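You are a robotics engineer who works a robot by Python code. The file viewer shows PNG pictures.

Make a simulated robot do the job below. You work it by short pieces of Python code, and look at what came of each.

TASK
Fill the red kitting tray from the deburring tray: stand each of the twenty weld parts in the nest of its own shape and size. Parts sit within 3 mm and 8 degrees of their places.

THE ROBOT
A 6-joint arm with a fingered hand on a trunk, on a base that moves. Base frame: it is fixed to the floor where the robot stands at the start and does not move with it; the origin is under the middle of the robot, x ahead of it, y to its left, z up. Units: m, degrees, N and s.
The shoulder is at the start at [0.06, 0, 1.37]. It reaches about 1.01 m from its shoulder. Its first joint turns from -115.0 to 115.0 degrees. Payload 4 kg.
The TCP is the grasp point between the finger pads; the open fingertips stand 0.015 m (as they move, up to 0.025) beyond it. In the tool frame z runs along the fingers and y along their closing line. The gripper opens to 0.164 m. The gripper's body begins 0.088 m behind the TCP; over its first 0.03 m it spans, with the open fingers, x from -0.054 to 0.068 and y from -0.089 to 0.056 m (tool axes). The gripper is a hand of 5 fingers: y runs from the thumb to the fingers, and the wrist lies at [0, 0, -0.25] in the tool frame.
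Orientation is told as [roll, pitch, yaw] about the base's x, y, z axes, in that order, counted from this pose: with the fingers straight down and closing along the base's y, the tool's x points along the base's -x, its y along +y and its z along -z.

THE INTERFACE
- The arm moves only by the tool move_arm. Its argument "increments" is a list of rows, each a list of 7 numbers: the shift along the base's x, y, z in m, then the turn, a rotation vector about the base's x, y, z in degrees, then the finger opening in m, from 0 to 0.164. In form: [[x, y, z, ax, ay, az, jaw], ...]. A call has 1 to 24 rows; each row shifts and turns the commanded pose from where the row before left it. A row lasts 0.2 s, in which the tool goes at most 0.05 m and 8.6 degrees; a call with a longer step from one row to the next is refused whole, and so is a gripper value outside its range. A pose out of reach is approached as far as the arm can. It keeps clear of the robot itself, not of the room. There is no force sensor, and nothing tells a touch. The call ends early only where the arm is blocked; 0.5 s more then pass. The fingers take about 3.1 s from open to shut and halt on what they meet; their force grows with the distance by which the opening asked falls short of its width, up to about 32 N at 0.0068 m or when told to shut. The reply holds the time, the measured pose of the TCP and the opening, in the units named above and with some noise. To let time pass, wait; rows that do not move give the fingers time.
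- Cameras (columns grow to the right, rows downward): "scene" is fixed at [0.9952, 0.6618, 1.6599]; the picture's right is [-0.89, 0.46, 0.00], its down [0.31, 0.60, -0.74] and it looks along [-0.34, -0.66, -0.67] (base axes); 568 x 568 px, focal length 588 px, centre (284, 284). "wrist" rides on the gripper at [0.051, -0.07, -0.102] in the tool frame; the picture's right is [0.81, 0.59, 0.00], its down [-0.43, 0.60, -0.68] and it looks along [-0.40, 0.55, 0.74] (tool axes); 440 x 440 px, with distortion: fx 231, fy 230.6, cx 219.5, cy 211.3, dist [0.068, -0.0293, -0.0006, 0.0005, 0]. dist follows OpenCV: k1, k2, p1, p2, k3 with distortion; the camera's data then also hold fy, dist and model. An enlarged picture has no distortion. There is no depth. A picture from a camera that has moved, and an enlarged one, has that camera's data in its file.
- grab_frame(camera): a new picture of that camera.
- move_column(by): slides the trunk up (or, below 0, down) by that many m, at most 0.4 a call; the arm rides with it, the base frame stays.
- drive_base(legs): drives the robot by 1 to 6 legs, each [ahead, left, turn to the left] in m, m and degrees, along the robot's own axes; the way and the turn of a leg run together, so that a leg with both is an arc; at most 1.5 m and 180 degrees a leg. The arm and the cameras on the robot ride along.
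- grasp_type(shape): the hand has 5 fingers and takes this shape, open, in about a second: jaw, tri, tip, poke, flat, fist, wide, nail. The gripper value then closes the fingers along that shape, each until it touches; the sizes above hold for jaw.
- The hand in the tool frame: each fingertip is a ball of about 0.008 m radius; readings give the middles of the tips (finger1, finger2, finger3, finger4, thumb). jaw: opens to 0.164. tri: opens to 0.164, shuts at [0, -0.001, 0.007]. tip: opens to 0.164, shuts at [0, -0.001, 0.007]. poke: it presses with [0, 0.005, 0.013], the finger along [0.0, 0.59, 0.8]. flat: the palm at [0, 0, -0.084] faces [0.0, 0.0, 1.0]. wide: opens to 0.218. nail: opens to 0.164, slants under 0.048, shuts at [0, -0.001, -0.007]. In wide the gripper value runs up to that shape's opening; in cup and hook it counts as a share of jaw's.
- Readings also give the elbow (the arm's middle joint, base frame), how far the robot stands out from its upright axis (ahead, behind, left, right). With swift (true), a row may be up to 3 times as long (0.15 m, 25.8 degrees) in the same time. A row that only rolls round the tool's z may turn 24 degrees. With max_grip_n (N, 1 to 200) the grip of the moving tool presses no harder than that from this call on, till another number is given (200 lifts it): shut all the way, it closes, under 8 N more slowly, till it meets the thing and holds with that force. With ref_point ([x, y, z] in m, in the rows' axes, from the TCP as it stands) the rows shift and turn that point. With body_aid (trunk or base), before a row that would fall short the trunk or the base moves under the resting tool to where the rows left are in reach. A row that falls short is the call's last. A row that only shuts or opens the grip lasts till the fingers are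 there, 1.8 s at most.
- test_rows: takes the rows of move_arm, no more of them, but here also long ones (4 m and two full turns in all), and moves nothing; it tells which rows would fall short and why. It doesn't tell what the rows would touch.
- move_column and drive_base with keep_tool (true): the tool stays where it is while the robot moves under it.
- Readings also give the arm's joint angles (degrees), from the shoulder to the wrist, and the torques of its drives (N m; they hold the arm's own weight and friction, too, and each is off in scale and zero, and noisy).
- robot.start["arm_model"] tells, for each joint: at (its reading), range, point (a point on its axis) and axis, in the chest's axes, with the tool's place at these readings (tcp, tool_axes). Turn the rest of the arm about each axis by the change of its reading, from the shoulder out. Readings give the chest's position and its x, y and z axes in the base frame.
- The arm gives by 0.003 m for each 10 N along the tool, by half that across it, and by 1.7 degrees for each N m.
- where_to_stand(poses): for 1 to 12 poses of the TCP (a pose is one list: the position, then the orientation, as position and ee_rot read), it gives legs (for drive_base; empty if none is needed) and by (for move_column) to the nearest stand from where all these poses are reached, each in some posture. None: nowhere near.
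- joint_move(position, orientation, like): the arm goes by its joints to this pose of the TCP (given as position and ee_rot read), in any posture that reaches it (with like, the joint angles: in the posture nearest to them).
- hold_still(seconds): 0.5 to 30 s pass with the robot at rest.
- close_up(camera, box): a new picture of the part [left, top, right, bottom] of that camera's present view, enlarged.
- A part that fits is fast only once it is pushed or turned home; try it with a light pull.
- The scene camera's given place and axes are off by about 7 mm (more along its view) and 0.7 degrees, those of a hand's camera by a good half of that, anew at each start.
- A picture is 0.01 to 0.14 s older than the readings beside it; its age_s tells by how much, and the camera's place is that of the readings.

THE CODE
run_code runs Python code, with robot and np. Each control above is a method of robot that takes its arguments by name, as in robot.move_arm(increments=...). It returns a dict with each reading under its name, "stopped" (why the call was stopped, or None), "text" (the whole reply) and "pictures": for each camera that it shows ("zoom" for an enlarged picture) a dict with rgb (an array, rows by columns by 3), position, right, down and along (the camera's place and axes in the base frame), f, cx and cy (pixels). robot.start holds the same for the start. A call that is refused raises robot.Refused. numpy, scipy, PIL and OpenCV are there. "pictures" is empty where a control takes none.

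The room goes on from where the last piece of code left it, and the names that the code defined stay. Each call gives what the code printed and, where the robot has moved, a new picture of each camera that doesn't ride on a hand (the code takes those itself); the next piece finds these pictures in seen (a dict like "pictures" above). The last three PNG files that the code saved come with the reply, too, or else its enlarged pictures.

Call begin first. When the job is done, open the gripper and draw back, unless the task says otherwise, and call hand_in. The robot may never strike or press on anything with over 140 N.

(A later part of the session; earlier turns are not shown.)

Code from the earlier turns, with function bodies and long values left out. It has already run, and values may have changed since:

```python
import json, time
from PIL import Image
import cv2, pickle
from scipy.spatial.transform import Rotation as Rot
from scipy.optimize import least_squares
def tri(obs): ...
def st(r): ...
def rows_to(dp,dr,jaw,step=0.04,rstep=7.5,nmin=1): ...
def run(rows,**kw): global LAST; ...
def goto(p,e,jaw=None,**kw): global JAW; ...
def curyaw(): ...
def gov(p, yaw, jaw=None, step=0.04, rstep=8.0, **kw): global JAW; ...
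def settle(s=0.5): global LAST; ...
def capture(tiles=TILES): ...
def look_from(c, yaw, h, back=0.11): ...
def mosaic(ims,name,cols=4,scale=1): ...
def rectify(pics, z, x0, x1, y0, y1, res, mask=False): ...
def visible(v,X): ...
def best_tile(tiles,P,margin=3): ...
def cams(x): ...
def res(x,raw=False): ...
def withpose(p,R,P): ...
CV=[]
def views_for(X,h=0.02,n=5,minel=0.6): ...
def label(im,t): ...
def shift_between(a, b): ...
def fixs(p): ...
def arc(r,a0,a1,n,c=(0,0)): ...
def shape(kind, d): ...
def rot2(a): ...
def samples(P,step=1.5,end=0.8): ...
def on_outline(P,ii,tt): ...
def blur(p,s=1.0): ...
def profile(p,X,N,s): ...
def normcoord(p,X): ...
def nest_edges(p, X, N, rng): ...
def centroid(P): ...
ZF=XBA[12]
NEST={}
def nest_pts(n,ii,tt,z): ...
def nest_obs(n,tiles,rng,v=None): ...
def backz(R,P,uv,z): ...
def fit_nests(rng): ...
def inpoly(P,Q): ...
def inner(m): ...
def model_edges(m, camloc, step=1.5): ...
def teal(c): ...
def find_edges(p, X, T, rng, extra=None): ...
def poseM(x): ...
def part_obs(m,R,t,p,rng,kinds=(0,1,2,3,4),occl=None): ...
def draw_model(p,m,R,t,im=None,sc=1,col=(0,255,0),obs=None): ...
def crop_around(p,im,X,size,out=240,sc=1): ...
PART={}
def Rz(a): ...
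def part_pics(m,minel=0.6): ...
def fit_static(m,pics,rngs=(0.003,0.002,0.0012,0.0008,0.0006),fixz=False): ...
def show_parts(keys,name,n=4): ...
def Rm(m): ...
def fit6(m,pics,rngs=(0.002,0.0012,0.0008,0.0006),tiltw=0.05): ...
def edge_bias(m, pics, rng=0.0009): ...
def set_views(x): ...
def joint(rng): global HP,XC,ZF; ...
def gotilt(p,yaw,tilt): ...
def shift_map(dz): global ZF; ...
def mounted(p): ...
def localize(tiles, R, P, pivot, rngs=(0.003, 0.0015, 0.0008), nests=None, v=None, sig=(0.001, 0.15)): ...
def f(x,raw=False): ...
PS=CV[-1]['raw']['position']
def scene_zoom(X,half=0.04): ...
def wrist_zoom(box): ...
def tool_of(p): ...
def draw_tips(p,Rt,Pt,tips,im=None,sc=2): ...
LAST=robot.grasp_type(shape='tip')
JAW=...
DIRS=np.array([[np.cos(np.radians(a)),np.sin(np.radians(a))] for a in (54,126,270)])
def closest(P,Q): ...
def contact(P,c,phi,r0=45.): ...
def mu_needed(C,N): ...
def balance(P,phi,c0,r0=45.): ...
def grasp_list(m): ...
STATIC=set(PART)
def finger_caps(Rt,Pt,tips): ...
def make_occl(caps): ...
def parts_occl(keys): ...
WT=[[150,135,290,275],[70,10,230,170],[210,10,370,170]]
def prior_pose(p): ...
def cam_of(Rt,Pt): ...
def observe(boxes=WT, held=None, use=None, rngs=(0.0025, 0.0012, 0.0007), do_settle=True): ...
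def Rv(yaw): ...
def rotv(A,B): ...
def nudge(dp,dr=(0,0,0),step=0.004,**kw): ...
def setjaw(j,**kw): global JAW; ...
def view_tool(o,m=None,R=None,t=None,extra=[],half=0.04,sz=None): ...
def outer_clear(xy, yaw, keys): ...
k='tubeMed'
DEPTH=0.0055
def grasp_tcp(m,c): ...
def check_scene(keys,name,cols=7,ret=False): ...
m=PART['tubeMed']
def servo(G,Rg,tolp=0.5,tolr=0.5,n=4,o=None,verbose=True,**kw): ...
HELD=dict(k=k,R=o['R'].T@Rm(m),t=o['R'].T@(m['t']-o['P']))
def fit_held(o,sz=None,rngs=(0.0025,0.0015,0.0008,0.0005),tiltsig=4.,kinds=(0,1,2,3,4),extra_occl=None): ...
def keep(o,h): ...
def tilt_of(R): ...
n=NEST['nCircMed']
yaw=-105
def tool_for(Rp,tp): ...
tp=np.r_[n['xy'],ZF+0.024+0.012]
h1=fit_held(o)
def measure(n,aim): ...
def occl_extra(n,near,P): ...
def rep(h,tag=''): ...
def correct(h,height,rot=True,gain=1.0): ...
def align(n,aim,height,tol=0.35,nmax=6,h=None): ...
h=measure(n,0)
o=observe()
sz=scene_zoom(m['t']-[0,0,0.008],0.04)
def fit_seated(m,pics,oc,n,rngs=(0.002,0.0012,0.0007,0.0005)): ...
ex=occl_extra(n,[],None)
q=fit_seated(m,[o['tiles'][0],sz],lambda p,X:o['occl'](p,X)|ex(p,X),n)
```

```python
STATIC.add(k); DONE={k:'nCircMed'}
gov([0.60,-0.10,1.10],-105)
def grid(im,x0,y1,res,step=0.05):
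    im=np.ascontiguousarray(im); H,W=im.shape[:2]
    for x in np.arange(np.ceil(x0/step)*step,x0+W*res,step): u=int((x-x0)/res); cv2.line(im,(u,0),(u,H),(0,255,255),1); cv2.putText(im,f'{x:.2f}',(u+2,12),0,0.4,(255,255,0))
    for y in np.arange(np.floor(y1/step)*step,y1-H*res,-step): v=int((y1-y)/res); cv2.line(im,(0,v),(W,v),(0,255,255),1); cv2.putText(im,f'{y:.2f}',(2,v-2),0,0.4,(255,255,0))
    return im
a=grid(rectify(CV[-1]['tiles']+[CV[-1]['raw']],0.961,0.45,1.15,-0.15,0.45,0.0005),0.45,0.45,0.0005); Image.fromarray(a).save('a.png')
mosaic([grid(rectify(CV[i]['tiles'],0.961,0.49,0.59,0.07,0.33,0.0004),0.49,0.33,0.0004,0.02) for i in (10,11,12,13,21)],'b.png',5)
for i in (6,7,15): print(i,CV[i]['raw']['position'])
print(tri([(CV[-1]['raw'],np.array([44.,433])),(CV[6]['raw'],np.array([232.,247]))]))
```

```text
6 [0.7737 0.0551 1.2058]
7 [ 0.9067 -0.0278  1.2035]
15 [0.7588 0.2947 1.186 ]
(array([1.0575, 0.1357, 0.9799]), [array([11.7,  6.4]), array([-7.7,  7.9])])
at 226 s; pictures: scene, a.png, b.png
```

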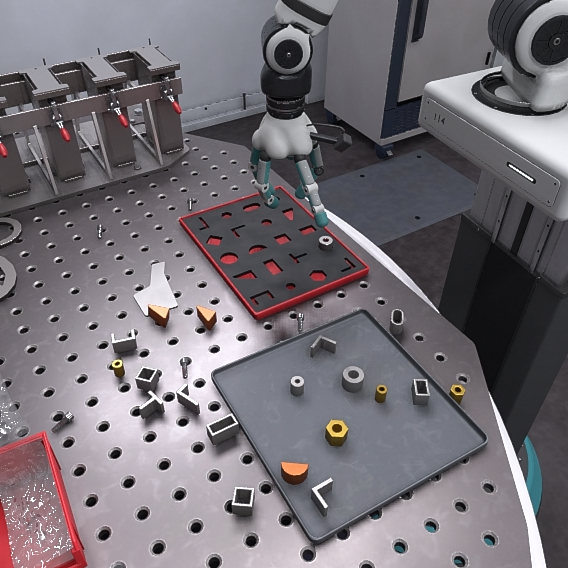

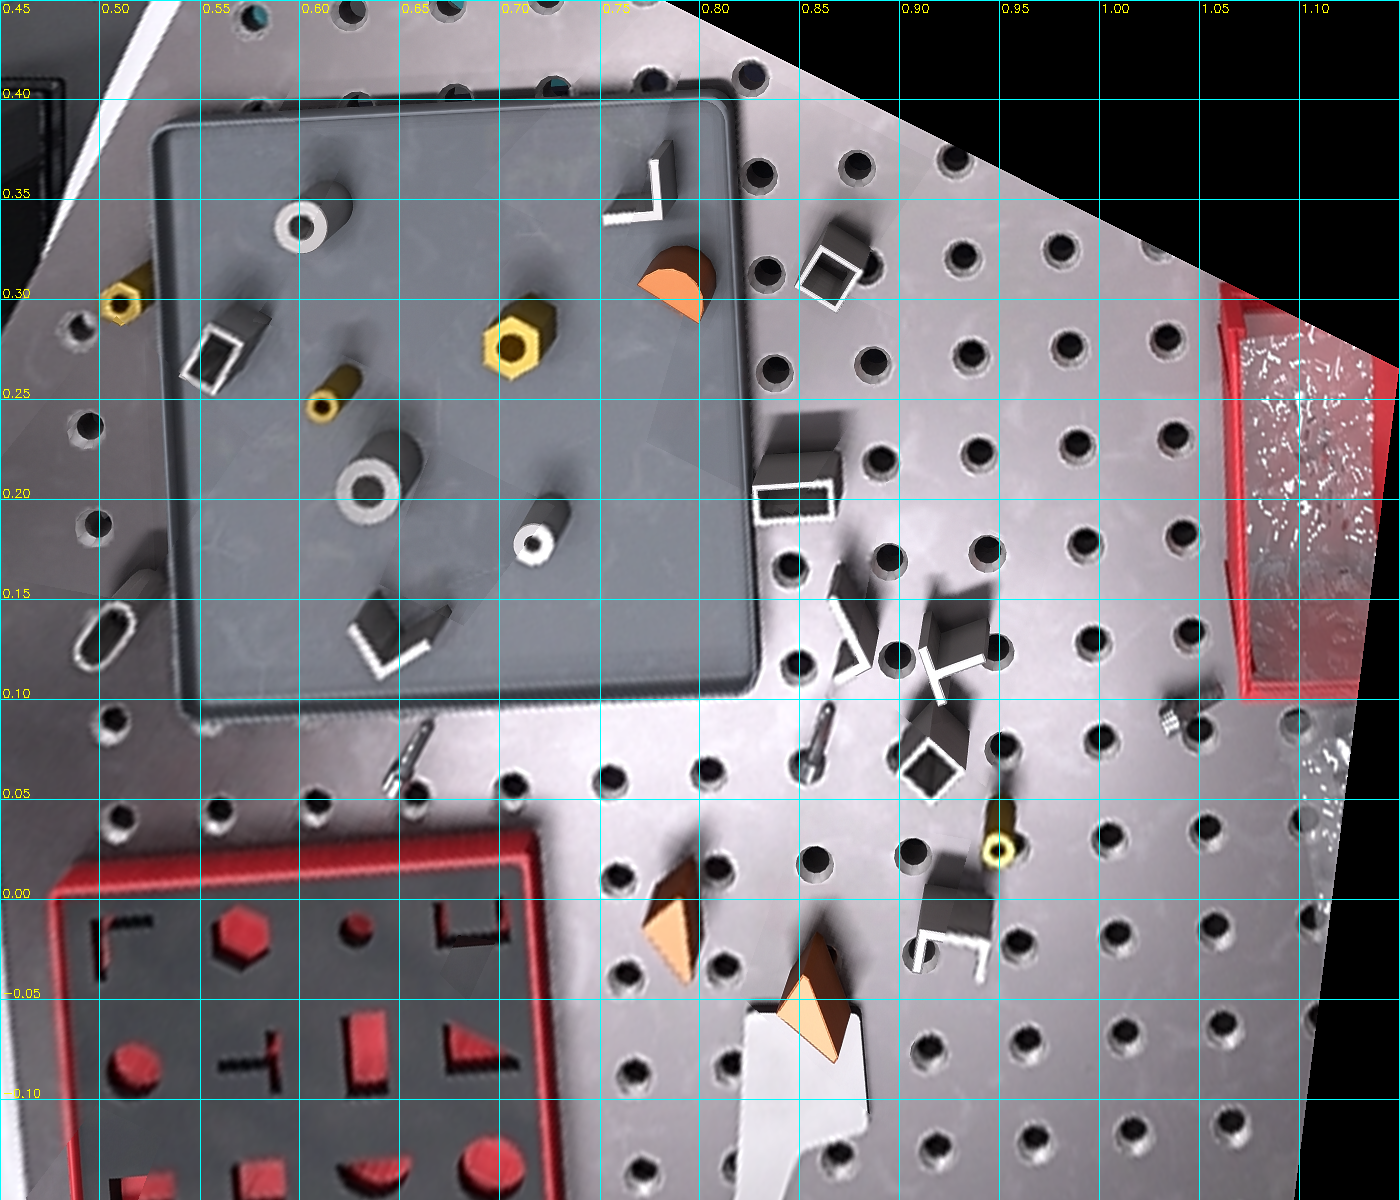

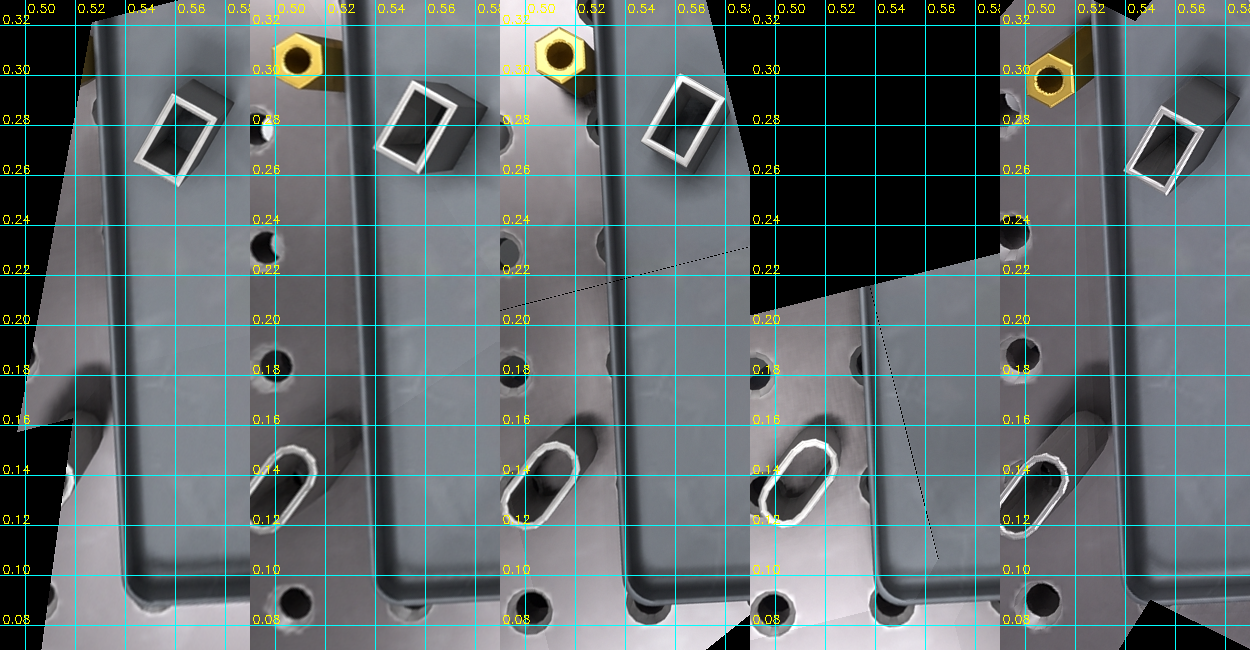

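```python
def G_(phi,c,r,pen=0): return dict(phi=phi,c=np.array(c,float),r=r,pen=pen)
def grasps(k):
    m=PART[k]; kd=m['kind']; d=m['d']
    if kd=='circ': return [G_(p,(0,0),d[0]/2+8) for p in range(0,360,6)]
    if kd=='hex':
        e=d[0]*0.037; return [G_(p,rot2(p)@[0,-e],d[0]/2+8.8) for p in range(30,390,60)]
    if kd=='rect' and d[0]==d[1]: return [G_(p,rot2(p)@[0,1.9],22.5) for p in range(0,360,90)]+[G_(p,rot2(p)@[0,-2.8],22.8,1) for p in range(45,360,90)]
    if kd in('rect','oval'): return [G_(p,rot2(p)@[0,1.7]+[3 if k=='rectBig' else 0,0],19.8) for p in(0,180)]
    if kd=='tri': return [G_(141,(-9,-2.4),17.6),G_(147,balance(shape(kd,d),147,(-9,-2.4)),17.6,0.5),G_(135,balance(shape(kd,d),135,(-9,-2.4)),17.8,0.5)]
    if kd=='half': return [G_(0,(0,0.5),17.6),G_(180,(0,-1.6),18.7)]
    if kd=='U': return [G_(90,(-1.7,0),27.6),G_(270,(1.7,0),27.6),G_(180,(0,-9.4),11.6,2)]
    if kd=='T': return [G_(180,(0,-2.3),25.3)]
    if kd=='L' and d[0]==d[1]: return [G_(90,(-13.4,2.5),11.6),G_(180,(2.5,-13.4),11.6)]
    if kd=='L': return [G_(180,(-2,-8.4),11.6)]
GR={k:grasps(k) for k in PART}
SYM={'circ':range(0,360,6),'hex':range(0,360,60),'rect':(0,180),'oval':(0,180)}
def syms(m): return range(0,360,90) if m['kind']=='rect' and m['d'][0]==m['d'][1] else SYM.get(m['kind'],(0,))
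FITS={'triA':['nTriA','nTriB'],'triB':['nTriA','nTriB'],'chan':['nChan'],'brassA':['nCircA','nCircB'],'brassB':['nCircA','nCircB'],'sqA':['nSqA','nSqB'],'sqB':['nSqA','nSqB'],'T':['nT'],'Luneq':['nLuneq'],'rectBig':['nRectBig'],'halfround':['nHalf'],'L1':['nL1','nL2'],'L2':['nL1','nL2'],'hexBig':['nHexBig'],'tubeSmall':['nCircSmall'],'tubeBig':['nCircBig'],'rectSmall':['nRectSmall'],'tubeMed':['nCircMed'],'oval':['nOval'],'hexSmall':['nHexSmall']}
def wpoly(kind,d,xy,a): return shape(kind,d)@rot2(a).T+np.array(xy[:2])*1000
def yaw_ok(xy,yaw,mg=8):
    az=np.degrees(np.arctan2(xy[1]-0.042,xy[0]-0.26)); lo=az-262+mg; y=lo+(yaw-lo)%360
    return y if y<=az+82-mg else None
def gaps(xy,yaw,r,polys,r_in=88):
    Qo=np.array([[s*q*0.951,-q*0.309] for s in(-1,1) for q in np.linspace(r_in,120,5)]); Qi=np.concatenate([DIRS*(r+3),DIRS*(r+9)])
    Q=np.r_[Qo,Qi]@rot2(yaw).T+np.array(xy)*1000
    return np.array([(closest(P,Q)[0]*np.where(inpoly(P,Q),-1,1)).min()-10 if np.abs(P.mean(0)-np.array(xy)*1000).max()<260 else 99 for P in polys])
BIN=np.array([(1050,95),(1200,95),(1200,340),(1045,340)],float)
def vis_pen(xy,yaw):
    psi=(np.degrees(np.arctan2(PS[1]-xy[1],PS[0]-xy[0]))-yaw)%360
    return min(3,max(0,min(abs((psi-g+180)%360-180)+e for g,e in[(90,4),(162,0),(18,0),(306,0),(234,8)])-12)*0.2)
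def build():
    global PICK,PLACE,TODO,NKS
    TODO=[k for k in PART if k not in DONE]; NKS=list(NEST)
    ppoly=[wpoly(PART[k]['kind'],PART[k]['d'],PART[k]['t'],PART[k]['a']) for k in TODO]; npoly=[wpoly(n['kind'],n['d'],n['xy'],n['a']) for n in NEST.values()]
    PICK={};PLACE={}
    for k in TODO:
        m=PART[k]; L=[]
        for gi,g in enumerate(GR[k]):
            xy=m['t'][:2]+rot2(m['a'])@g['c']/1000; y=yaw_ok(xy,m['a']+g['phi'])
            if y is None: continue
            gp=gaps(xy,y,g['r'],ppoly+npoly+[BIN],100); gp[TODO.index(k)]=99
            if gp[-1]<8: continue
            L.append((gi,y,gp[:-1],g['pen']))
        PICK[k]=L
        for nk in FITS[k]:
            n=NEST[nk]
            for gi,g in enumerate(GR[k] if m['kind']!='circ' else GR[k][:1]):
                L=[]
                for s in syms(m):
                    xy=n['xy']+rot2(n['a']+s)@g['c']/1000; y=yaw_ok(xy,n['a']+s+g['phi'])
                    if y is None: continue
                    gp=gaps(xy,y,g['r'],ppoly+npoly); gp[len(TODO)+NKS.index(nk)]=99; gp[TODO.index(k)]=99
                    L.append((n['a']+s,y,gp,vis_pen(xy,y)))
                PLACE[k,nk,gi]=L
def gcost(g): return np.where(g<0,30-g*2,np.maximum(0,8-g)**2*0.3)
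from functools import lru_cache
def options(k,nk,present):
    best=(1e3,None)
    pl={}
    for gi,y,gp,pen in PICK[k]:
        g1=gp[present].min() if present.any() else 99; c1=gcost(g1)+pen+(0 if PART[k]['kind']!='circ' else 0.002*abs(y+90))
        if c1>=best[0]: continue
        gj=gi if PART[k]['kind']!='circ' else 0
        if gj not in pl:
            L=PLACE[k,nk,gj]
            if not L: pl[gj]=None
            else:
                g2=np.array([q[2] for q in L])[:,present].min(1); c2=gcost(g2)+np.array([q[3]+0.002*abs(q[1]+90) for q in L]); j=c2.argmin(); pl[gj]=(c2[j],L[j][0],L[j][1],g2[j])
        if pl[gj] is None: continue
        c=c1+pl[gj][0]
        if c<best[0]: best=(float(c),dict(k=k,nk=nk,g=GR[k][gi],yaw=y,aim=pl[gj][1],yaw2=pl[gj][2],gap=(round(float(g1),1),round(float(pl[gj][3]),1))))
    return best
def evaluate(order,asg,cache):
    present=np.array([True]*len(TODO)+[nk in DONE.values() for nk in NKS]); tot=0; plan=[]
    for k in order:
        key=(k,asg[k],present.tobytes())
        if key not in cache: cache[key]=options(k,asg[k],present)
        c,p=cache[key]; tot+=c; plan.append((c,p)); present[TODO.index(k)]=False; present[len(TODO)+NKS.index(asg[k])]=True
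    return tot,plan
def search(T=60,init=None,seed=0):
    rng=np.random.default_rng(seed); cache={}; used=set(DONE.values()); asg={}
    if init: order=[p['k'] for c,p in init if p['k'] in TODO]; asg={p['k']:p['nk'] for c,p in init if p['k'] in TODO}
    else:
        for k in TODO: asg[k]=[q for q in FITS[k] if q not in used][0]; used.add(asg[k])
        order=list(TODO)
    cur,plan=evaluate(order,asg,cache); best=(cur,plan); t0=time.time()
    pairs=[(a,b) for a,b in[('triA','triB'),('brassA','brassB'),('sqA','sqB'),('L1','L2')] if a in TODO and b in TODO]
    while time.time()-t0<T and len(order)>1:
        temp=(6 if not init else 1.5)*(1-(time.time()-t0)/T)**2+0.02; o2=list(order); a2=dict(asg)
        if pairs and rng.random()<0.12:
            a,b=pairs[rng.integers(len(pairs))]; a2[a],a2[b]=a2[b],a2[a]
            if rng.random()<0.5: i,j=o2.index(a),o2.index(b); o2[i],o2[j]=b,a
        else: o2.insert(rng.integers(len(o2)),o2.pop(rng.integers(len(o2))))
        c,p=evaluate(o2,a2,cache)
        if c<cur or rng.random()<np.exp((cur-c)/temp): order,asg,cur=o2,a2,c
        if c<best[0]: best=(c,p)
    return best
def show_plan(plan):
    for c,p in plan: print(round(c,1),None if p is None else (p['k'],p['nk'],p['g']['phi'],round(p['yaw']),round(p['yaw2']),p['gap']))
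build(); print({k:len(v) for k,v in PICK.items()}); tot,PLAN=search(90); print(tot); show_plan(PLAN)
```

```text
{'triA': 3, 'triB': 0, 'chan': 2, 'brassA': 47, 'sqA': 7, 'T': 0, 'Luneq': 1, 'rectBig': 2, 'sqB': 7, 'halfround': 2, 'L2': 2, 'hexBig': 5, 'tubeSmall': 55, 'L1': 2, 'tubeBig': 55, 'brassB': 55, 'rectSmall': 2, 'oval': 2, 'hexSmall': 5}
2022.3029975447103
0.0 ('L2', 'nL2', 180, -85, -86, (21.6, 69.4))
0.0 ('hexSmall', 'nHexSmall', 150, -179, -86, (8.9, 21.1))
0.1 ('brassB', 'nCircB', 324, -36, -92, (15.9, 50.1))
0.2 ('rectSmall', 'nRectSmall', 0, 60, -176, (8.2, 11.6))
3.2 ('L1', 'nL1', 90, -238, 4, (8.4, 31.6))
1.0 ('oval', 'nOval', 0, 53, -176, (8.9, 13.1))
0.0 ('rectBig', 'nRectBig', 0, 4, -86, (10.6, 16.2))
0.1 ('brassA', 'nCircA', 306, -54, -93, (8.7, 15.9))
0.0 ('tubeSmall', 'nCircSmall', 282, -78, -92, (15.8, 8.8))
1000.0 None
3.4 ('Luneq', 'nLuneq', 180, -62, -266, (15.6, 13.5))
2.9 ('sqA', 'nSqB', 90, -223, -41, (34.1, 12.0))
0.1 ('tubeBig', 'nCircBig', 270, -90, -27, (42.1, 12.3))
3.2 ('halfround', 'nHalf', 180, -212, 4, (12.2, 8.5))
2.7 ('triA', 'nTriB', 141, -253, -125, (18.7, 8.1))
0.8 ('sqB', 'nSqA', 90, -212, -176, (99.0, 6.8))
1000.0 None
2.9 ('chan', 'nChan', 180, -10, -176, (99.0, 12.4))
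1.7 ('hexBig', 'nHexBig', 30, 61, -176, (99.0, 5.7))
at 226 s; pictures: none, as the robot has not moved
```

```python
P=shape('tri',PART['triA']['d']); tg=[]
for phi,pen in [(123,3),(129,1.5),(135,.5),(141,0),(147,.3),(153,1),(159,2)]:
    c=balance(P,phi,(-9,-2.4))
    if c is None: continue
    r,C,N,D=contact(P,c,phi); print(phi,np.round(c,1),np.round(r,1),np.round(C,1).tolist(),round(mu_needed(C,N),1)); tg.append(G_(phi,c,r.mean(),pen))
GR['triA']=GR['triB']=tg
yaw_ok.__defaults__=(4,)
build(); tot,PLAN=search(150); print(tot); show_plan(PLAN)
```

```text
123 [-7.4 -2.6] [18.5 18.6 18.6] [[-18.0, -1.7], [-14.1, -12.0], [4.0, 0.8]] 32.9
129 [-8.  -2.6] [18.  18.  18.1] [[-18.0, -3.5], [-12.6, -12.0], [1.9, 2.1]] 23.5
135 [-8.4 -2.4] [17.7 17.7 17.7] [[-18.0, -5.2], [-11.2, -12.0], [-0.1, 3.3]] 13.5
141 [-9.  -2.4] [17.5 17.6 17.6] [[-18.0, -6.9], [-9.9, -12.0], [-2.1, 4.6]] 2.5
147 [-9.5 -2.3] [17.7 17.7 17.7] [[-18.0, -8.6], [-8.5, -12.0], [-4.0, 5.8]] 10.8
153 [-10.   -2.2] [18.  17.9 18. ] [[-18.0, -10.4], [-7.2, -12.0], [-6.0, 7.0]] 20.6
159 [-10.6  -2.2] [18.3 18.4 18.5] [[-18.0, -12.0], [-5.8, -12.0], [-8.2, 8.3]] 30.1
49.824387557543716
0.0 ('tubeSmall', 'nCircSmall', 282, -78, -92, (15.8, 11.5))
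0.0 ('L1', 'nL2', 180, -148, -86, (30.3, 30.3))
0.0 ('hexSmall', 'nHexSmall', 150, -179, -86, (8.9, 15.9))
1.0 ('oval', 'nOval', 0, 53, -176, (8.9, 13.1))
14.5 ('Luneq', 'nLuneq', 180, -62, -266, (1.9, 13.5))
2.9 ('sqB', 'nSqB', 90, -212, -41, (12.3, 12.0))
0.1 ('tubeBig', 'nCircBig', 270, -90, -27, (23.7, 12.8))
0.3 ('sqA', 'nSqA', 180, -133, -86, (8.4, 7.7))
3.3 ('halfround', 'nHalf', 180, -212, 4, (13.5, 7.4))
3.2 ('L2', 'nL1', 90, -175, 4, (39.4, 31.6))
0.0 ('brassB', 'nCircA', 270, -90, -111, (16.5, 15.5))
3.3 ('triB', 'nTriA', 123, 72, -233, (29.1, 11.4))
2.9 ('chan', 'nChan', 180, -10, -176, (11.2, 12.4))
10.3 ('T', 'nT', 180, -250, -86, (22.5, 2.3))
1.8 ('triA', 'nTriB', 147, -247, -119, (80.6, 7.8))
0.0 ('brassA', 'nCircB', 270, -90, -92, (54.2, 9.2))
0.3 ('rectSmall', 'nRectSmall', 0, 60, -176, (71.1, 7.2))
4.0 ('rectBig', 'nRectBig', 180, -176, -86, (31.7, 4.3))
1.7 ('hexBig', 'nHexBig', 30, 61, -176, (99.0, 5.7))
at 226 s; pictures: none, as the robot has not moved
```

```python
LAST=robot.drive_base(legs=[[0,0.08,0]]); print(LAST['stopped'],LAST['robot x, y, heading'],LAST['chest position'],LAST['position'])
SH=np.array(LAST['robot x, y, heading'][:2])+[0.06,0]
def yaw_ok(xy,yaw,mg=4):
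    az=np.degrees(np.arctan2(xy[1]-SH[1],xy[0]-SH[0])); lo=az-262+mg; y=lo+(yaw-lo)%360
    return y if y<=az+82-mg else None
for p,y in [([0.62,-0.10,1.08],-105),([0.60,-0.16,1.08],-20)]:
    gov(p,y); settle(); ts=[wrist_zoom(b) for b in WT]; Rt,Pt=prior_pose(ts[0]); R,P=cam_of(Rt,Pt)
    Rn,Pn,x,q=localize(ts,R,P,Pt,rngs=(0.004,0.003,0.0015,0.0008),nests=[k for k in NEST if not NEST[k].get('full')],sig=(0.003,0.3)); print(np.round(x,2),q)
build(); res_=[search(50,seed=s) for s in range(4)]; print([round(r[0],1) for r in res_]); tot,PLAN=min(res_,key=lambda r:r[0]); tot,PLAN=search(30,PLAN); print(tot); show_plan(PLAN)
```

```text
None [0.1964, 0.1202, 0.4] [0.1989, 0.1199, 1.369] [0.5982, -0.0183, 1.0995]
[-0.58 -1.1  -0.68 -0.04 -0.02  0.04] (742, 0.042)
[-0.76 -0.97 -0.03 -0.06 -0.04 -0.09] (630, 0.042)
[48.3, 48.3, 48.3, 48.3]
48.312387557543694
0.0 ('tubeSmall', 'nCircSmall', 282, -78, -92, (15.8, 11.5))
0.0 ('L1', 'nL2', 180, -148, -86, (30.3, 30.3))
0.0 ('hexSmall', 'nHexSmall', 150, -179, -86, (8.9, 15.9))
1.0 ('oval', 'nOval', 0, 53, -176, (8.9, 13.1))
14.5 ('Luneq', 'nLuneq', 180, -62, -266, (1.9, 13.5))
2.9 ('sqB', 'nSqB', 90, -212, -41, (12.3, 12.0))
0.1 ('tubeBig', 'nCircBig', 270, -90, -27, (23.7, 12.8))
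0.3 ('sqA', 'nSqA', 180, -133, -86, (8.4, 7.7))
3.3 ('halfround', 'nHalf', 180, -212, 4, (13.5, 7.4))
3.2 ('L2', 'nL1', 90, -175, 4, (39.4, 31.6))
1.8 ('triA', 'nTriA', 129, -265, -227, (21.0, 10.2))
0.0 ('brassB', 'nCircA', 270, -90, -111, (16.5, 15.5))
10.3 ('T', 'nT', 180, -250, -86, (22.5, 2.3))
1.8 ('triB', 'nTriB', 147, -264, -119, (71.5, 7.8))
0.0 ('brassA', 'nCircB', 270, -90, -92, (25.0, 9.2))
2.9 ('chan', 'nChan', 180, -10, -176, (99.0, 12.4))
0.3 ('rectSmall', 'nRectSmall', 0, 60, -176, (71.1, 7.2))
1.7 ('hexBig', 'nHexBig', 30, 61, -176, (93.4, 5.7))
4.0 ('rectBig', 'nRectBig', 180, -176, -86, (99.0, 4.3))
at 234 s; pictures: scene, 470_zoom.png, 471_zoom.png, 472_zoom.png
```

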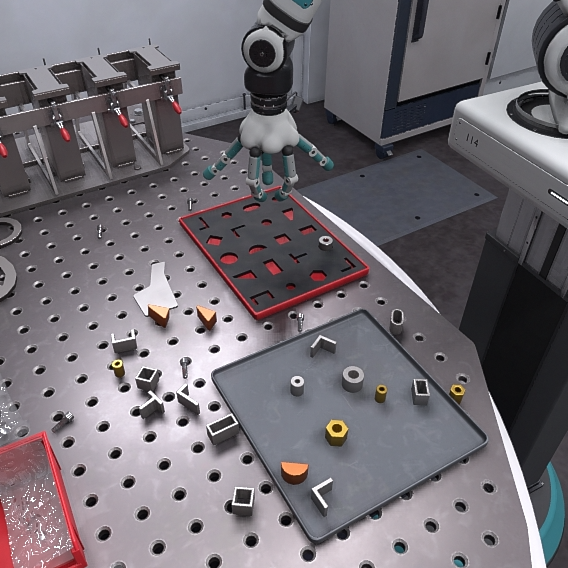

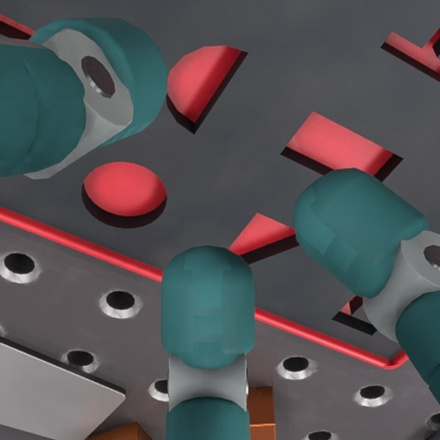

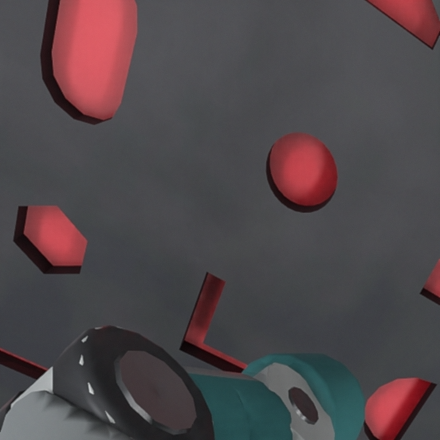

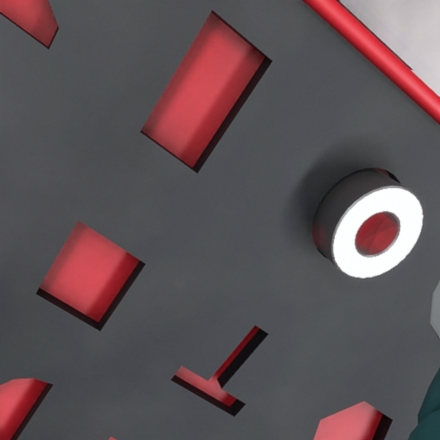

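```python
def presence(m,o,sz=None):
    out=[]
    for p in [o['tiles'][0]]+([sz] if sz is not None else []):
        q=part_obs(m,Rm(m),m['t'],p,0.0012,(0,1),o['occl']); out.append((int((np.abs(q['e'])<0.0005).sum()),len(q['e']),q['tot']))
    return out
def up(z=1.07):
    if LAST['position'][2]<z-0.005: nudge([0,0,z-LAST['position'][2]],step=0.02)
def hover(p,extra=0.010,depth=None):
    global CUR
    m=PART[p['k']]; g=p['g']; G=m['t']+Rm(m)@np.array([g['c'][0]/1000,g['c'][1]/1000,0.007-(depth or DEPTH)])
    Rg=Rot.from_rotvec([*p.get('tilt',m['tilt']),0],degrees=True).as_matrix()@Rv(p['yaw']); CUR=dict(p,G=G,Rg=Rg)
    up(); gov([G[0],G[1],1.07],p['yaw'],2*(g['r']-8)/1000+extra,step=0.035)
    gov(G+Rm(m)[:,2]*0.028,p['yaw'],step=0.016)
    dr=rotv(Rg,Rv(p['yaw']))
    if np.linalg.norm(dr)>0.5: nudge([0,0,0],dr)
    o=observe(); pr=presence(m,o); print('hover',p['k'],np.round(o['x'],2),o['info'],pr,LAST['joint angles'])
    CUR['ok']=pr[0][0]>=max(12,0.5*pr[0][1]); CUR['o']=o
    return o
def descend(tol=0.6):
    o=CUR['o']; G=CUR['G']; Rg=CUR['Rg']; ax=-Rg[:,2]
    dp=G+ax*0.013-o['P']; nudge(dp,rotv(Rg,o['R']),step=0.006)
    o=observe(); print('  above',np.round((G-o['P'])*1000,1),o['info'])
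    if np.linalg.norm(np.cross(G-o['P'],ax))>0.002: nudge(G+ax*0.013-o['P']); o=observe()
    nudge(G+ax*0.0005-o['P'],step=0.004)
    o=servo(G,Rg,tolp=tol,tolr=0.6,n=3); CUR['o']=o; m=PART[CUR['k']]; pr=presence(m,o); print('  at part',pr)
    CUR['ok']=pr[0][0]>=max(10,0.5*pr[0][1]); return o
def grip(force=10,jaw=0.0,lift=True):
    global HELD,JAW
    k=CUR['k']; m=PART[k]; o=CUR['o']
    HELD=dict(k=k,R=o['R'].T@Rm(m),t=o['R'].T@(m['t']-o['P'])); STATIC.discard(k)
    r=setjaw(jaw,max_grip_n=force); print('  gripped',r['width'],r['fingertips'])
    if lift:
        ax=-o['R'][:,2]; run(rows_to(ax*0.012,[0,0,0],JAW,step=0.004)+rows_to([0,0,0.03],[0,0,0],JAW,step=0.012))
    o=observe(held=k); h=fit_held(o,rngs=(0.0035,0.0025,0.0015,0.0008,0.0005)); CUR['o']=o; CUR['h']=h
    print('  held',LAST['width'],o['tips'].tolist(),'\n   slip',np.round(h['x'],1),'sd',np.round(h['sd'],1),h['n'],h['med'])
    return view_tool(o,m,h['R'],h['t'])
def plan_of(k): return [p for c,p in PLAN if p['k']==k][0]
p=plan_of('tubeSmall'); o=hover(p); ims=view_tool(o,PART[p['k']],Rm(PART[p['k']]),PART[p['k']]['t'])
if CUR['ok']: descend()
if CUR['ok']: ims=grip(10,0.008)
mosaic(ims,'m.png',2,0.8)
```

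```text
hover tubeSmall [ 0.16  0.52 -0.08  0.   -0.    0.  ] (77, 0, 0.17) [(63, 63, 72)] [-8.4, 41.3, 0.0, 113.7, -0.3, 25.0, -3.4]
  above [  0.4   0.5 -13.8] (81, 0, 0.15)
  servo [-0.13 -0.37 -0.83] [-0.17  0.02  0.22] (90, 0, 0.2)
  servo [ 0.24  0.17 -0.11] [-0.21 -0.03  0.2 ] (90, 0, 0.2)
  at part [(59, 67, 72)]
  gripped 0.0155 [[0.1046, -0.0341, -0.0045], [0.009, 0.0129, 0.0063], [-0.0094, 0.014, 0.0059], [-0.1039, -0.0341, -0.0044], [-0.0006, -0.015, 0.0051]]
  held 0.0156 [[0.0886, -0.0289, 0.0045], [0.009, 0.0129, 0.0063], [-0.0094, 0.014, 0.0059], [-0.0887, -0.0293, 0.005], [-0.0006, -0.015, 0.0051]] 
   slip [ 1.  -0.4 -0.5  0.5  0.4 -0. ] sd [0.6 0.3 0.9 0.6 0.8 0. ] [[10, 36, 9, 7, 0]] 0.15
at 246 s; pictures: scene, m.png
```

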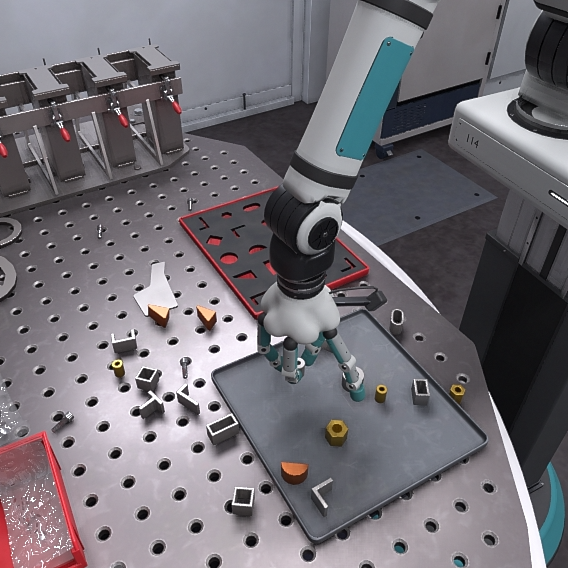

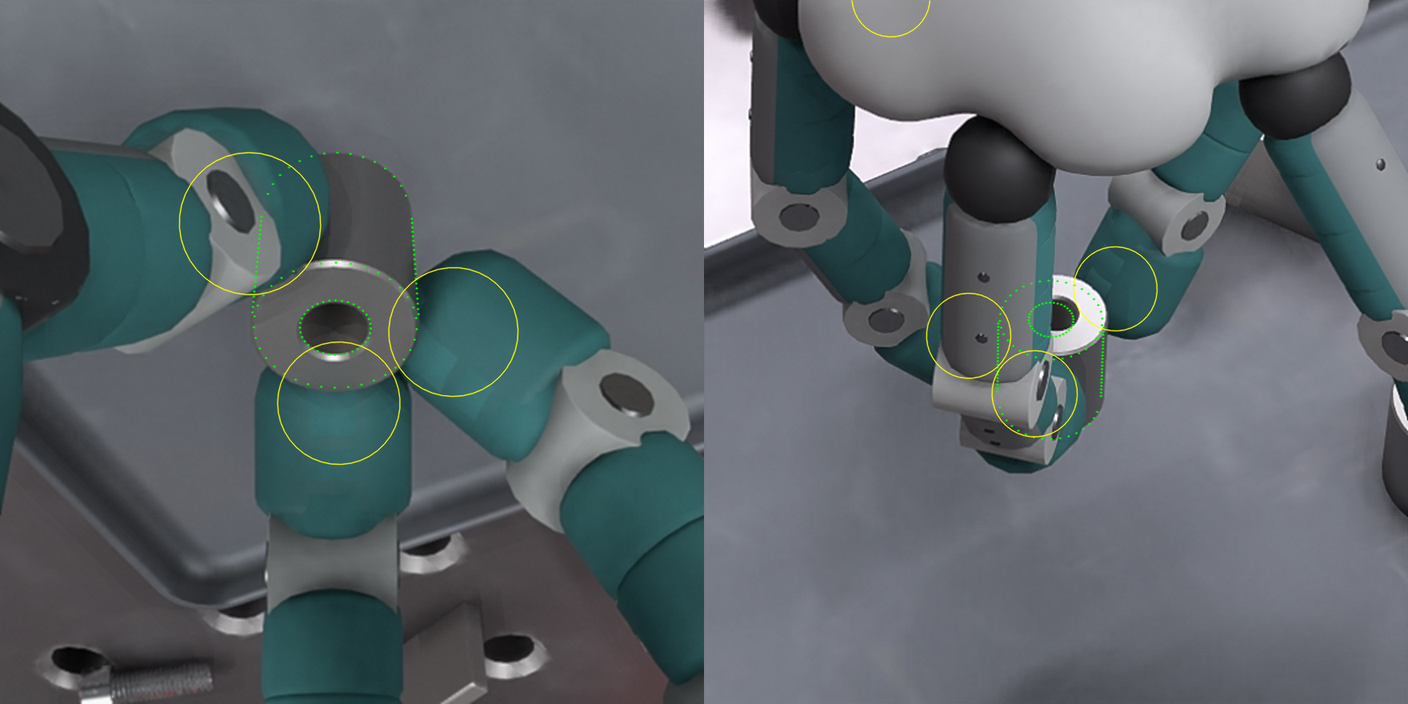

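```python
def carry(p=None):
    p=p or CUR; n=NEST[p['nk']]; m=PART[p['k']]
    if 'h' in CUR and CUR.get('keep',True): keep(CUR['o'],CUR['h']); CUR['keep']=False
    up(); xy=n['xy']+rot2(p['aim'])@p['g']['c']/1000
    gov([*xy,1.07],p['yaw2'],step=0.03,rstep=7); gov([*xy,ZF+0.024+0.016+0.007-DEPTH],p['yaw2'],step=0.012)
    h=measure(n,p['aim']); rep(h,'over'); CUR['h2']=h; return h
def insert(tol=0.35):
    n=NEST[CUR['nk']]; aim=CUR['aim']; h=CUR['h2']; CUR['in']=False
    if np.abs(h['dr'][:2]).max()>2.5: 
        keep(h['o'],h); correct(h,0.007); h=None
    h=align(n,aim,0.0025,tol=tol,h=h); CUR['h2']=h
    if h['err']>0.6: print('  not aligned'); return h
    correct(h,-0.0018,rot=False); h=measure(n,aim); rep(h,'in'); CUR['h2']=h
    if h['high']>-0.3 and np.abs(h['x'][:3]).max()<0.5 and np.abs(h['x'][3:5]).max()<1.5:
        correct(h,-0.0025,rot=False); h=measure(n,aim); rep(h,'in2'); CUR['h2']=h
    if h['high']>-0.5 or h['err']>1.3: print('  not in'); return h
    # keep the pads above the foam
    lo=(h['o']['tips']@h['o']['R'].T+h['o']['P'])[:,2].min()-0.0105-ZF
    target=max(-0.0066,-h['db'][2]-lo+0.0003)
    correct(h,target,rot=False,gain=0.7); h=measure(n,aim); rep(h,'deep'); CUR['h2']=h
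    CUR['in']=h['high']<-3.0; return h
def release(extra=0.009):
    k=CUR['k']; m=PART[k]; n=NEST[CUR['nk']]; h=CUR['h2']
    setjaw(2*(CUR['g']['r']-8)/1000+extra); settle(); ax=-h['o']['R'][:,2]
    run(rows_to(ax*0.018,[0,0,0],JAW,step=0.0045)+rows_to([0,0,0.02],[0,0,0],JAW,step=0.012))
    m.update(t=np.r_[n['xy'],ZF+0.0162],tilt=np.zeros(2),a=CUR['aim']); n['full']=k
    o=observe(); sz=scene_zoom(m['t']-[0,0,0.008],0.04); ex=occl_extra(n,[q for q in STATIC if np.linalg.norm(PART[q]['t']-m['t'])<0.1],None)
    q=fit_seated(m,[o['tiles'][0],sz],lambda p,X:o['occl'](p,X)|ex(p,X),n); e=(m['t']-[*n['xy'],ZF])*1000
    print('  SEATED?',k,q,np.round(e,2),'tilt',np.round(m['tilt'],1),'turn',round(m['a']-CUR['aim'],1),'t',LAST['time_s'])
    STATIC.add(k); DONE[k]=CUR['nk']
    return view_tool(o,m,Rm(m),m['t'],[n],sz=sz)
def vh(h): return view_tool(h['o'],PART[CUR['k']],h['R'],h['t'],[NEST[CUR['nk']]],sz=h['sz'])
def place():
    h=carry(); ims=vh(h)
    if np.abs(h['x'][:3]).max()>2.5 or h['med']>0.3 or sum(h['n'][0])<25: print('  doubtful fit'); return ims
    h=insert()
    return ims+(release() if CUR['in'] else vh(h))
mosaic(place(),'m.png',2,0.8)
```

```text
over off [-0.17 -1.29 18.47] rot [ 0.86 -0.56  0.  ] err 1.30 low 18.29 slip [-0.8  0.2  1.3  0.5 -0.5  0. ] sd [0.1 0.1 0.1 0.4 0.5 0. ] n [62, 58] med 0.16 loc (0, 249, 0.02)
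  align off [-0.17 -1.29 18.47] rot [ 0.86 -0.56  0.  ] err 1.30 low 18.29 slip [-0.8  0.2  1.3  0.5 -0.5  0. ] sd [0.1 0.1 0.1 0.4 0.5 0. ] n [62, 58] med 0.16 loc (0, 249, 0.02)
  align off [-0.35  0.    3.3 ] rot [-1.74 -0.08 -0.01] err 0.35 low 3.00 slip [ 0.2  0.2  0.5 -2.   0.6  0. ] sd [0.1 0.1 0.1 0.4 0.5 0. ] n [63, 59] med 0.17 loc (0, 203, 0.02)
  align off [ 0.12 -0.12  2.81] rot [ 0.49  0.27 -0.  ] err 0.17 low 2.71 slip [-0.  -0.2  0.2  0.6  0.1  0. ] sd [0.1 0.1 0.1 0.4 0.5 0. ] n [63, 59] med 0.18 loc (0, 185, 0.01)
  in off [-0.14  0.6  -2.58] rot [ 1.5   0.85 -0.01] err 0.63 low -2.88 slip [ 0.1 -0.3 -0.6  1.   0.6  0. ] sd [0.1 0.1 0.1 0.5 0.6 0. ] n [54, 44] med 0.17 loc (0, 158, 0.02)
  deep off [ 0.03  0.31 -5.59] rot [ 0.61  0.62 -0.  ] err 0.31 low -5.74 slip [-0.1 -0.1 -0.2  0.1  0.3  0. ] sd [0.1 0.1 0.1 0.7 0.8 0. ] n [52, 44] med 0.2 loc (0, 147, 0.01)
  SEATED? tubeSmall ([66, 92], 0.08) [ 0.14 -0.02 16.19] tilt [ 0.2 -0.2] turn 0.0 t 263.7
at 264 s; pictures: scene, m.png
```

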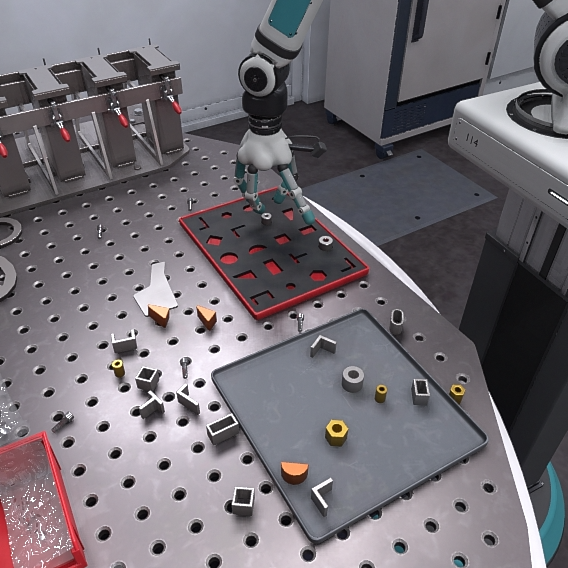

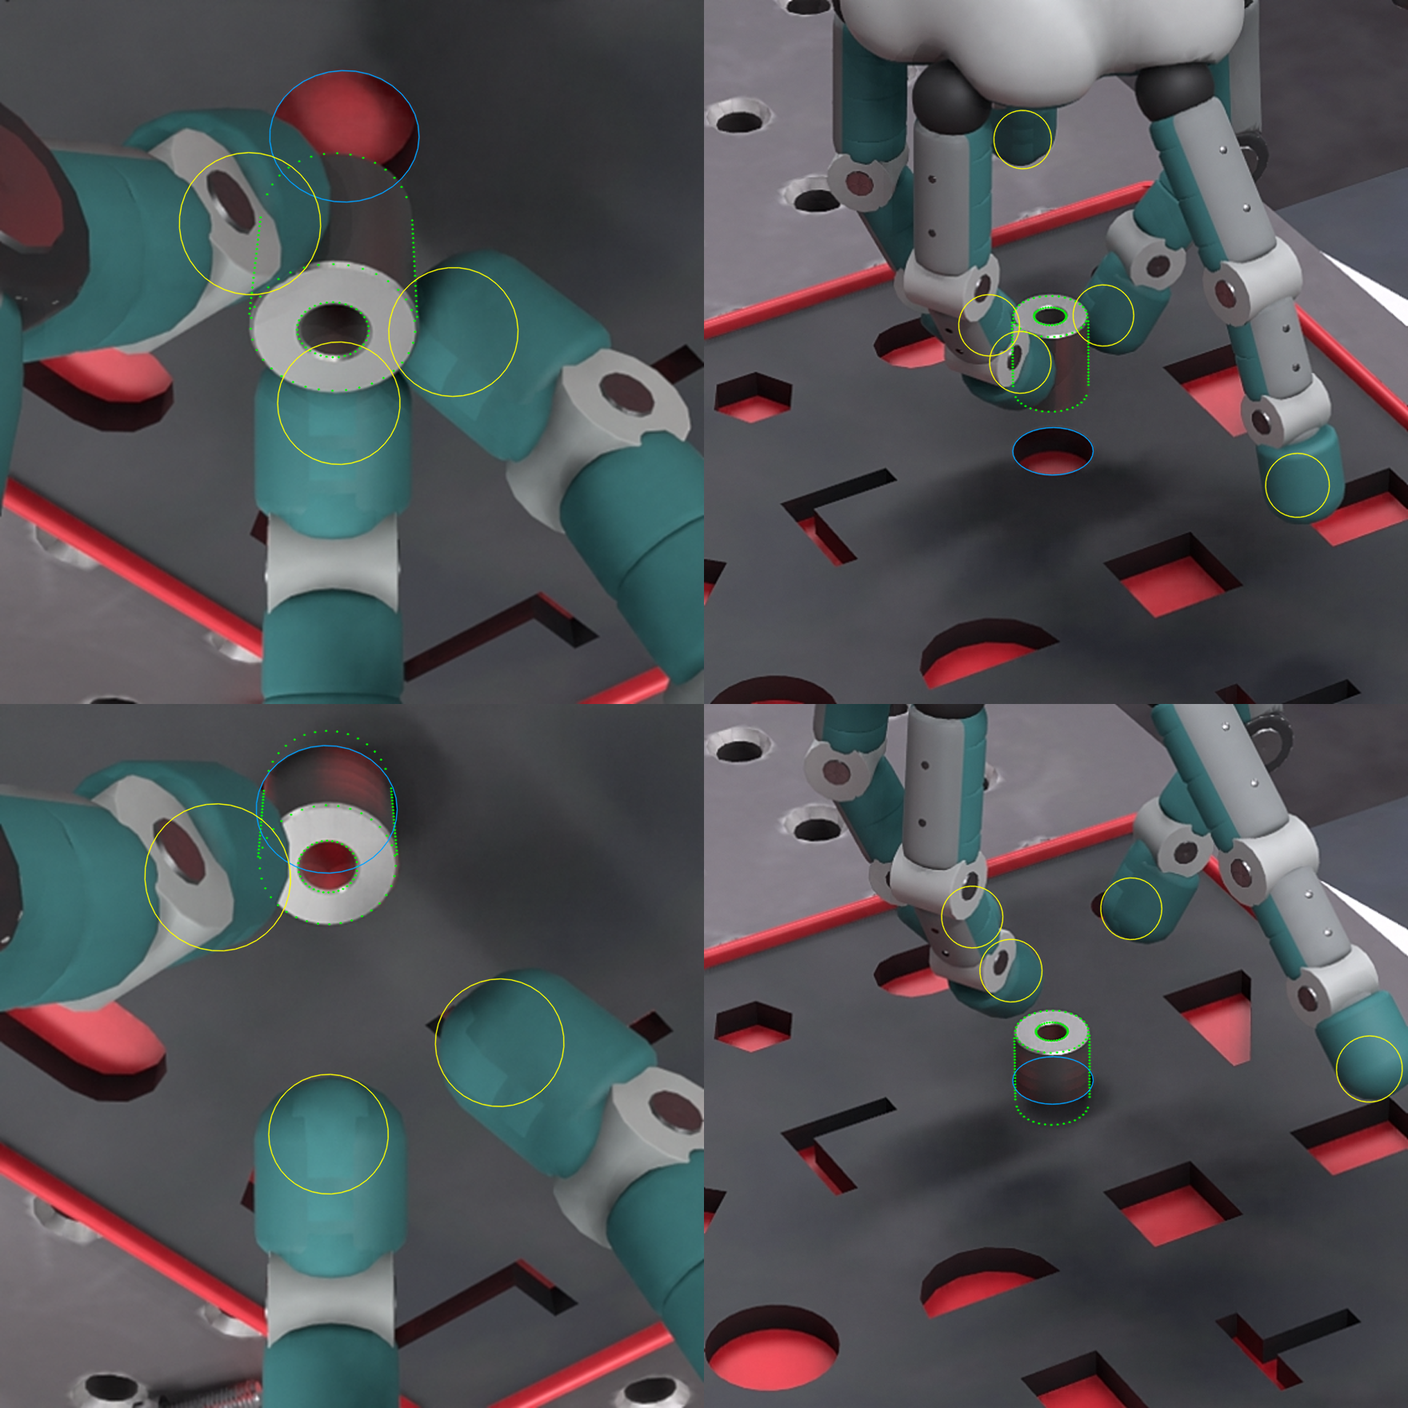

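```python
p=plan_of('L1'); o=hover(p,extra=0.009); m=PART['L1']
if CUR['ok']: o=descend()
print(o['tips'])
mosaic(view_tool(o,m,Rm(m),m['t']),'m.png',2)
```

```text
hover L1 [ 0.84  0.2  -0.46  0.03 -0.01  0.01] (44, 50, 0.08) [(16, 16, 68)] [-1.3, 36.5, 0.0, 125.3, -0.3, 18.3, 59.6]
  above [ -0.1   0.1 -12.9] (39, 0, 0.09)
  servo [ 0.67 -0.52 -0.48] [-0.22 -0.12 -0.14] (40, 0, 0.07)
  servo [-0.16 -0.27  1.24] [-0.21 -0.09 -0.06] (40, 0, 0.05)
  servo [-0.22  0.71  0.01] [-0.19 -0.11 -0.11] (46, 0, 0.04)
  servo [ 0.19  0.26 -0.16] [-0.19 -0.11 -0.11] (44, 0, 0.08)
  at part [(27, 27, 68)]
[[ 0.1134 -0.0359 -0.0108]
 [ 0.0091  0.0129  0.0074]
 [-0.0096  0.0131  0.007 ]
 [-0.1132 -0.0357 -0.0113]
 [ 0.0003 -0.0158  0.007 ]]
at 276 s; pictures: scene, m.png
```

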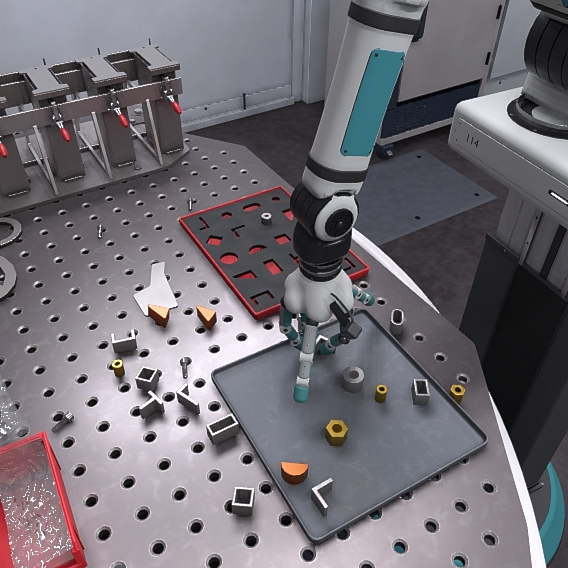

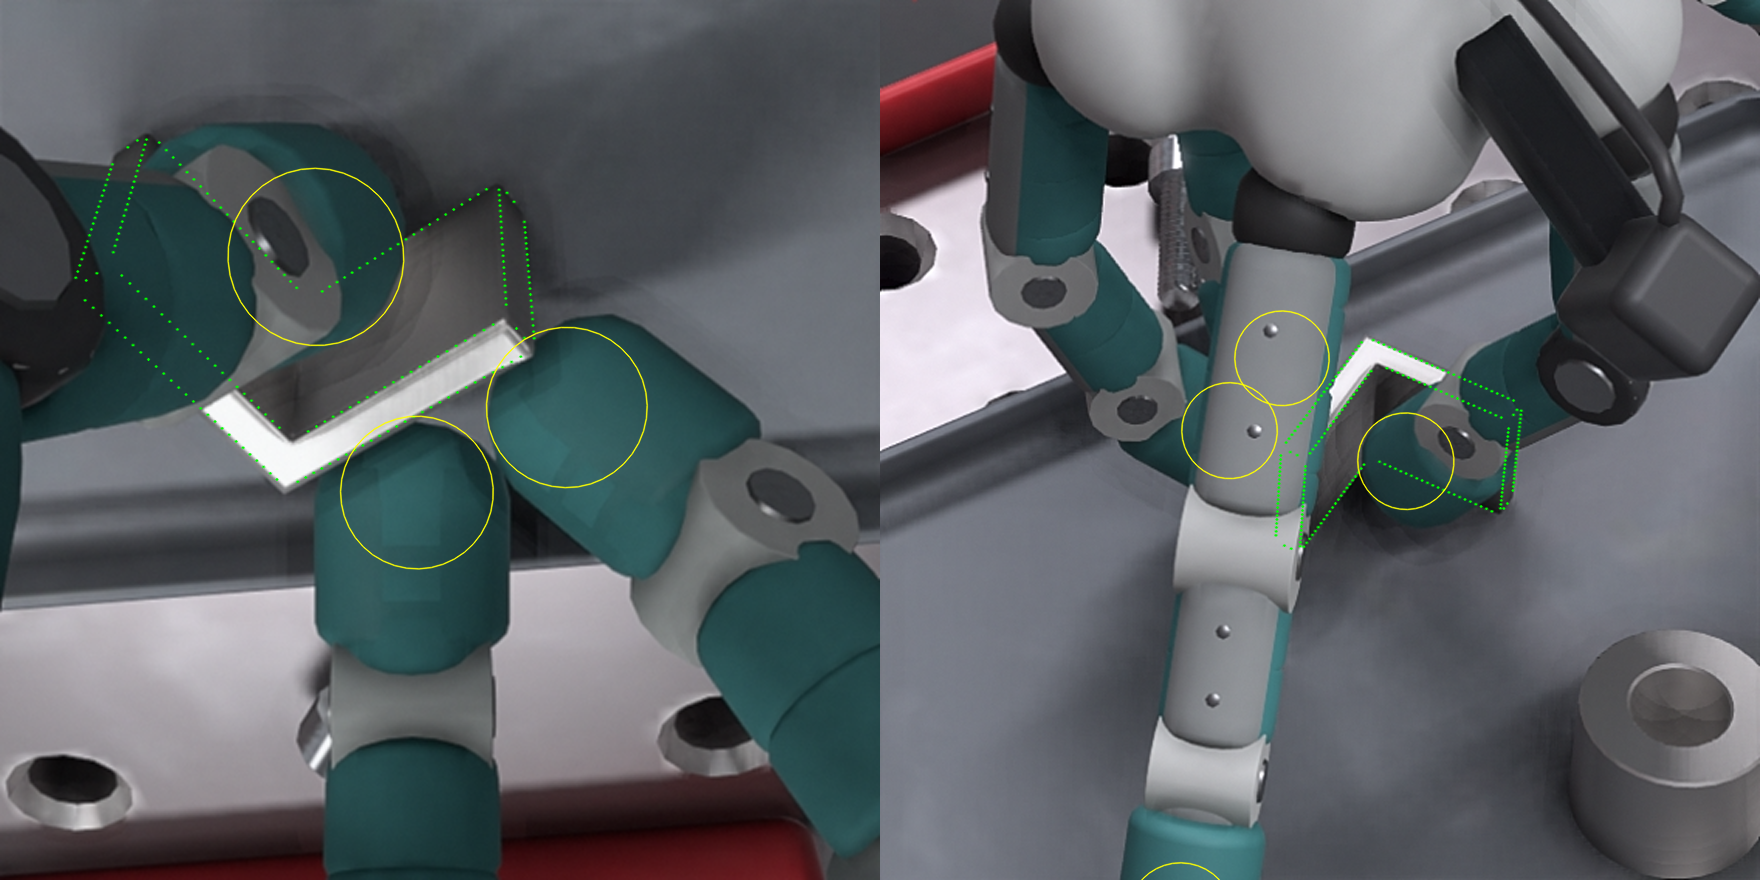

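```python
ims=grip(6,0.0,lift=False)
mosaic(ims,'m.png',2)
```

```text
gripped 0.0025 [[0.1086, -0.0346, -0.0078], [0.006, 0.0086, 0.0074], [-0.005, 0.0082, 0.0077], [-0.1084, -0.0351, -0.0082], [-0.0001, -0.009, 0.0062]]
  held 0.0016 [[0.1001, -0.0319, -0.0015], [0.006, 0.0086, 0.0074], [-0.005, 0.0082, 0.0077], [-0.0996, -0.0323, -0.0012], [-0.0001, -0.009, 0.0062]] 
   slip [-0.  -0.4  0.7 -0.7  0.1 -0.5] sd [0.2 0.4 0.5 0.8 0.6 0.7] [[5, 0, 10, 10, 19]] 0.05
at 278 s; pictures: scene, m.png
```

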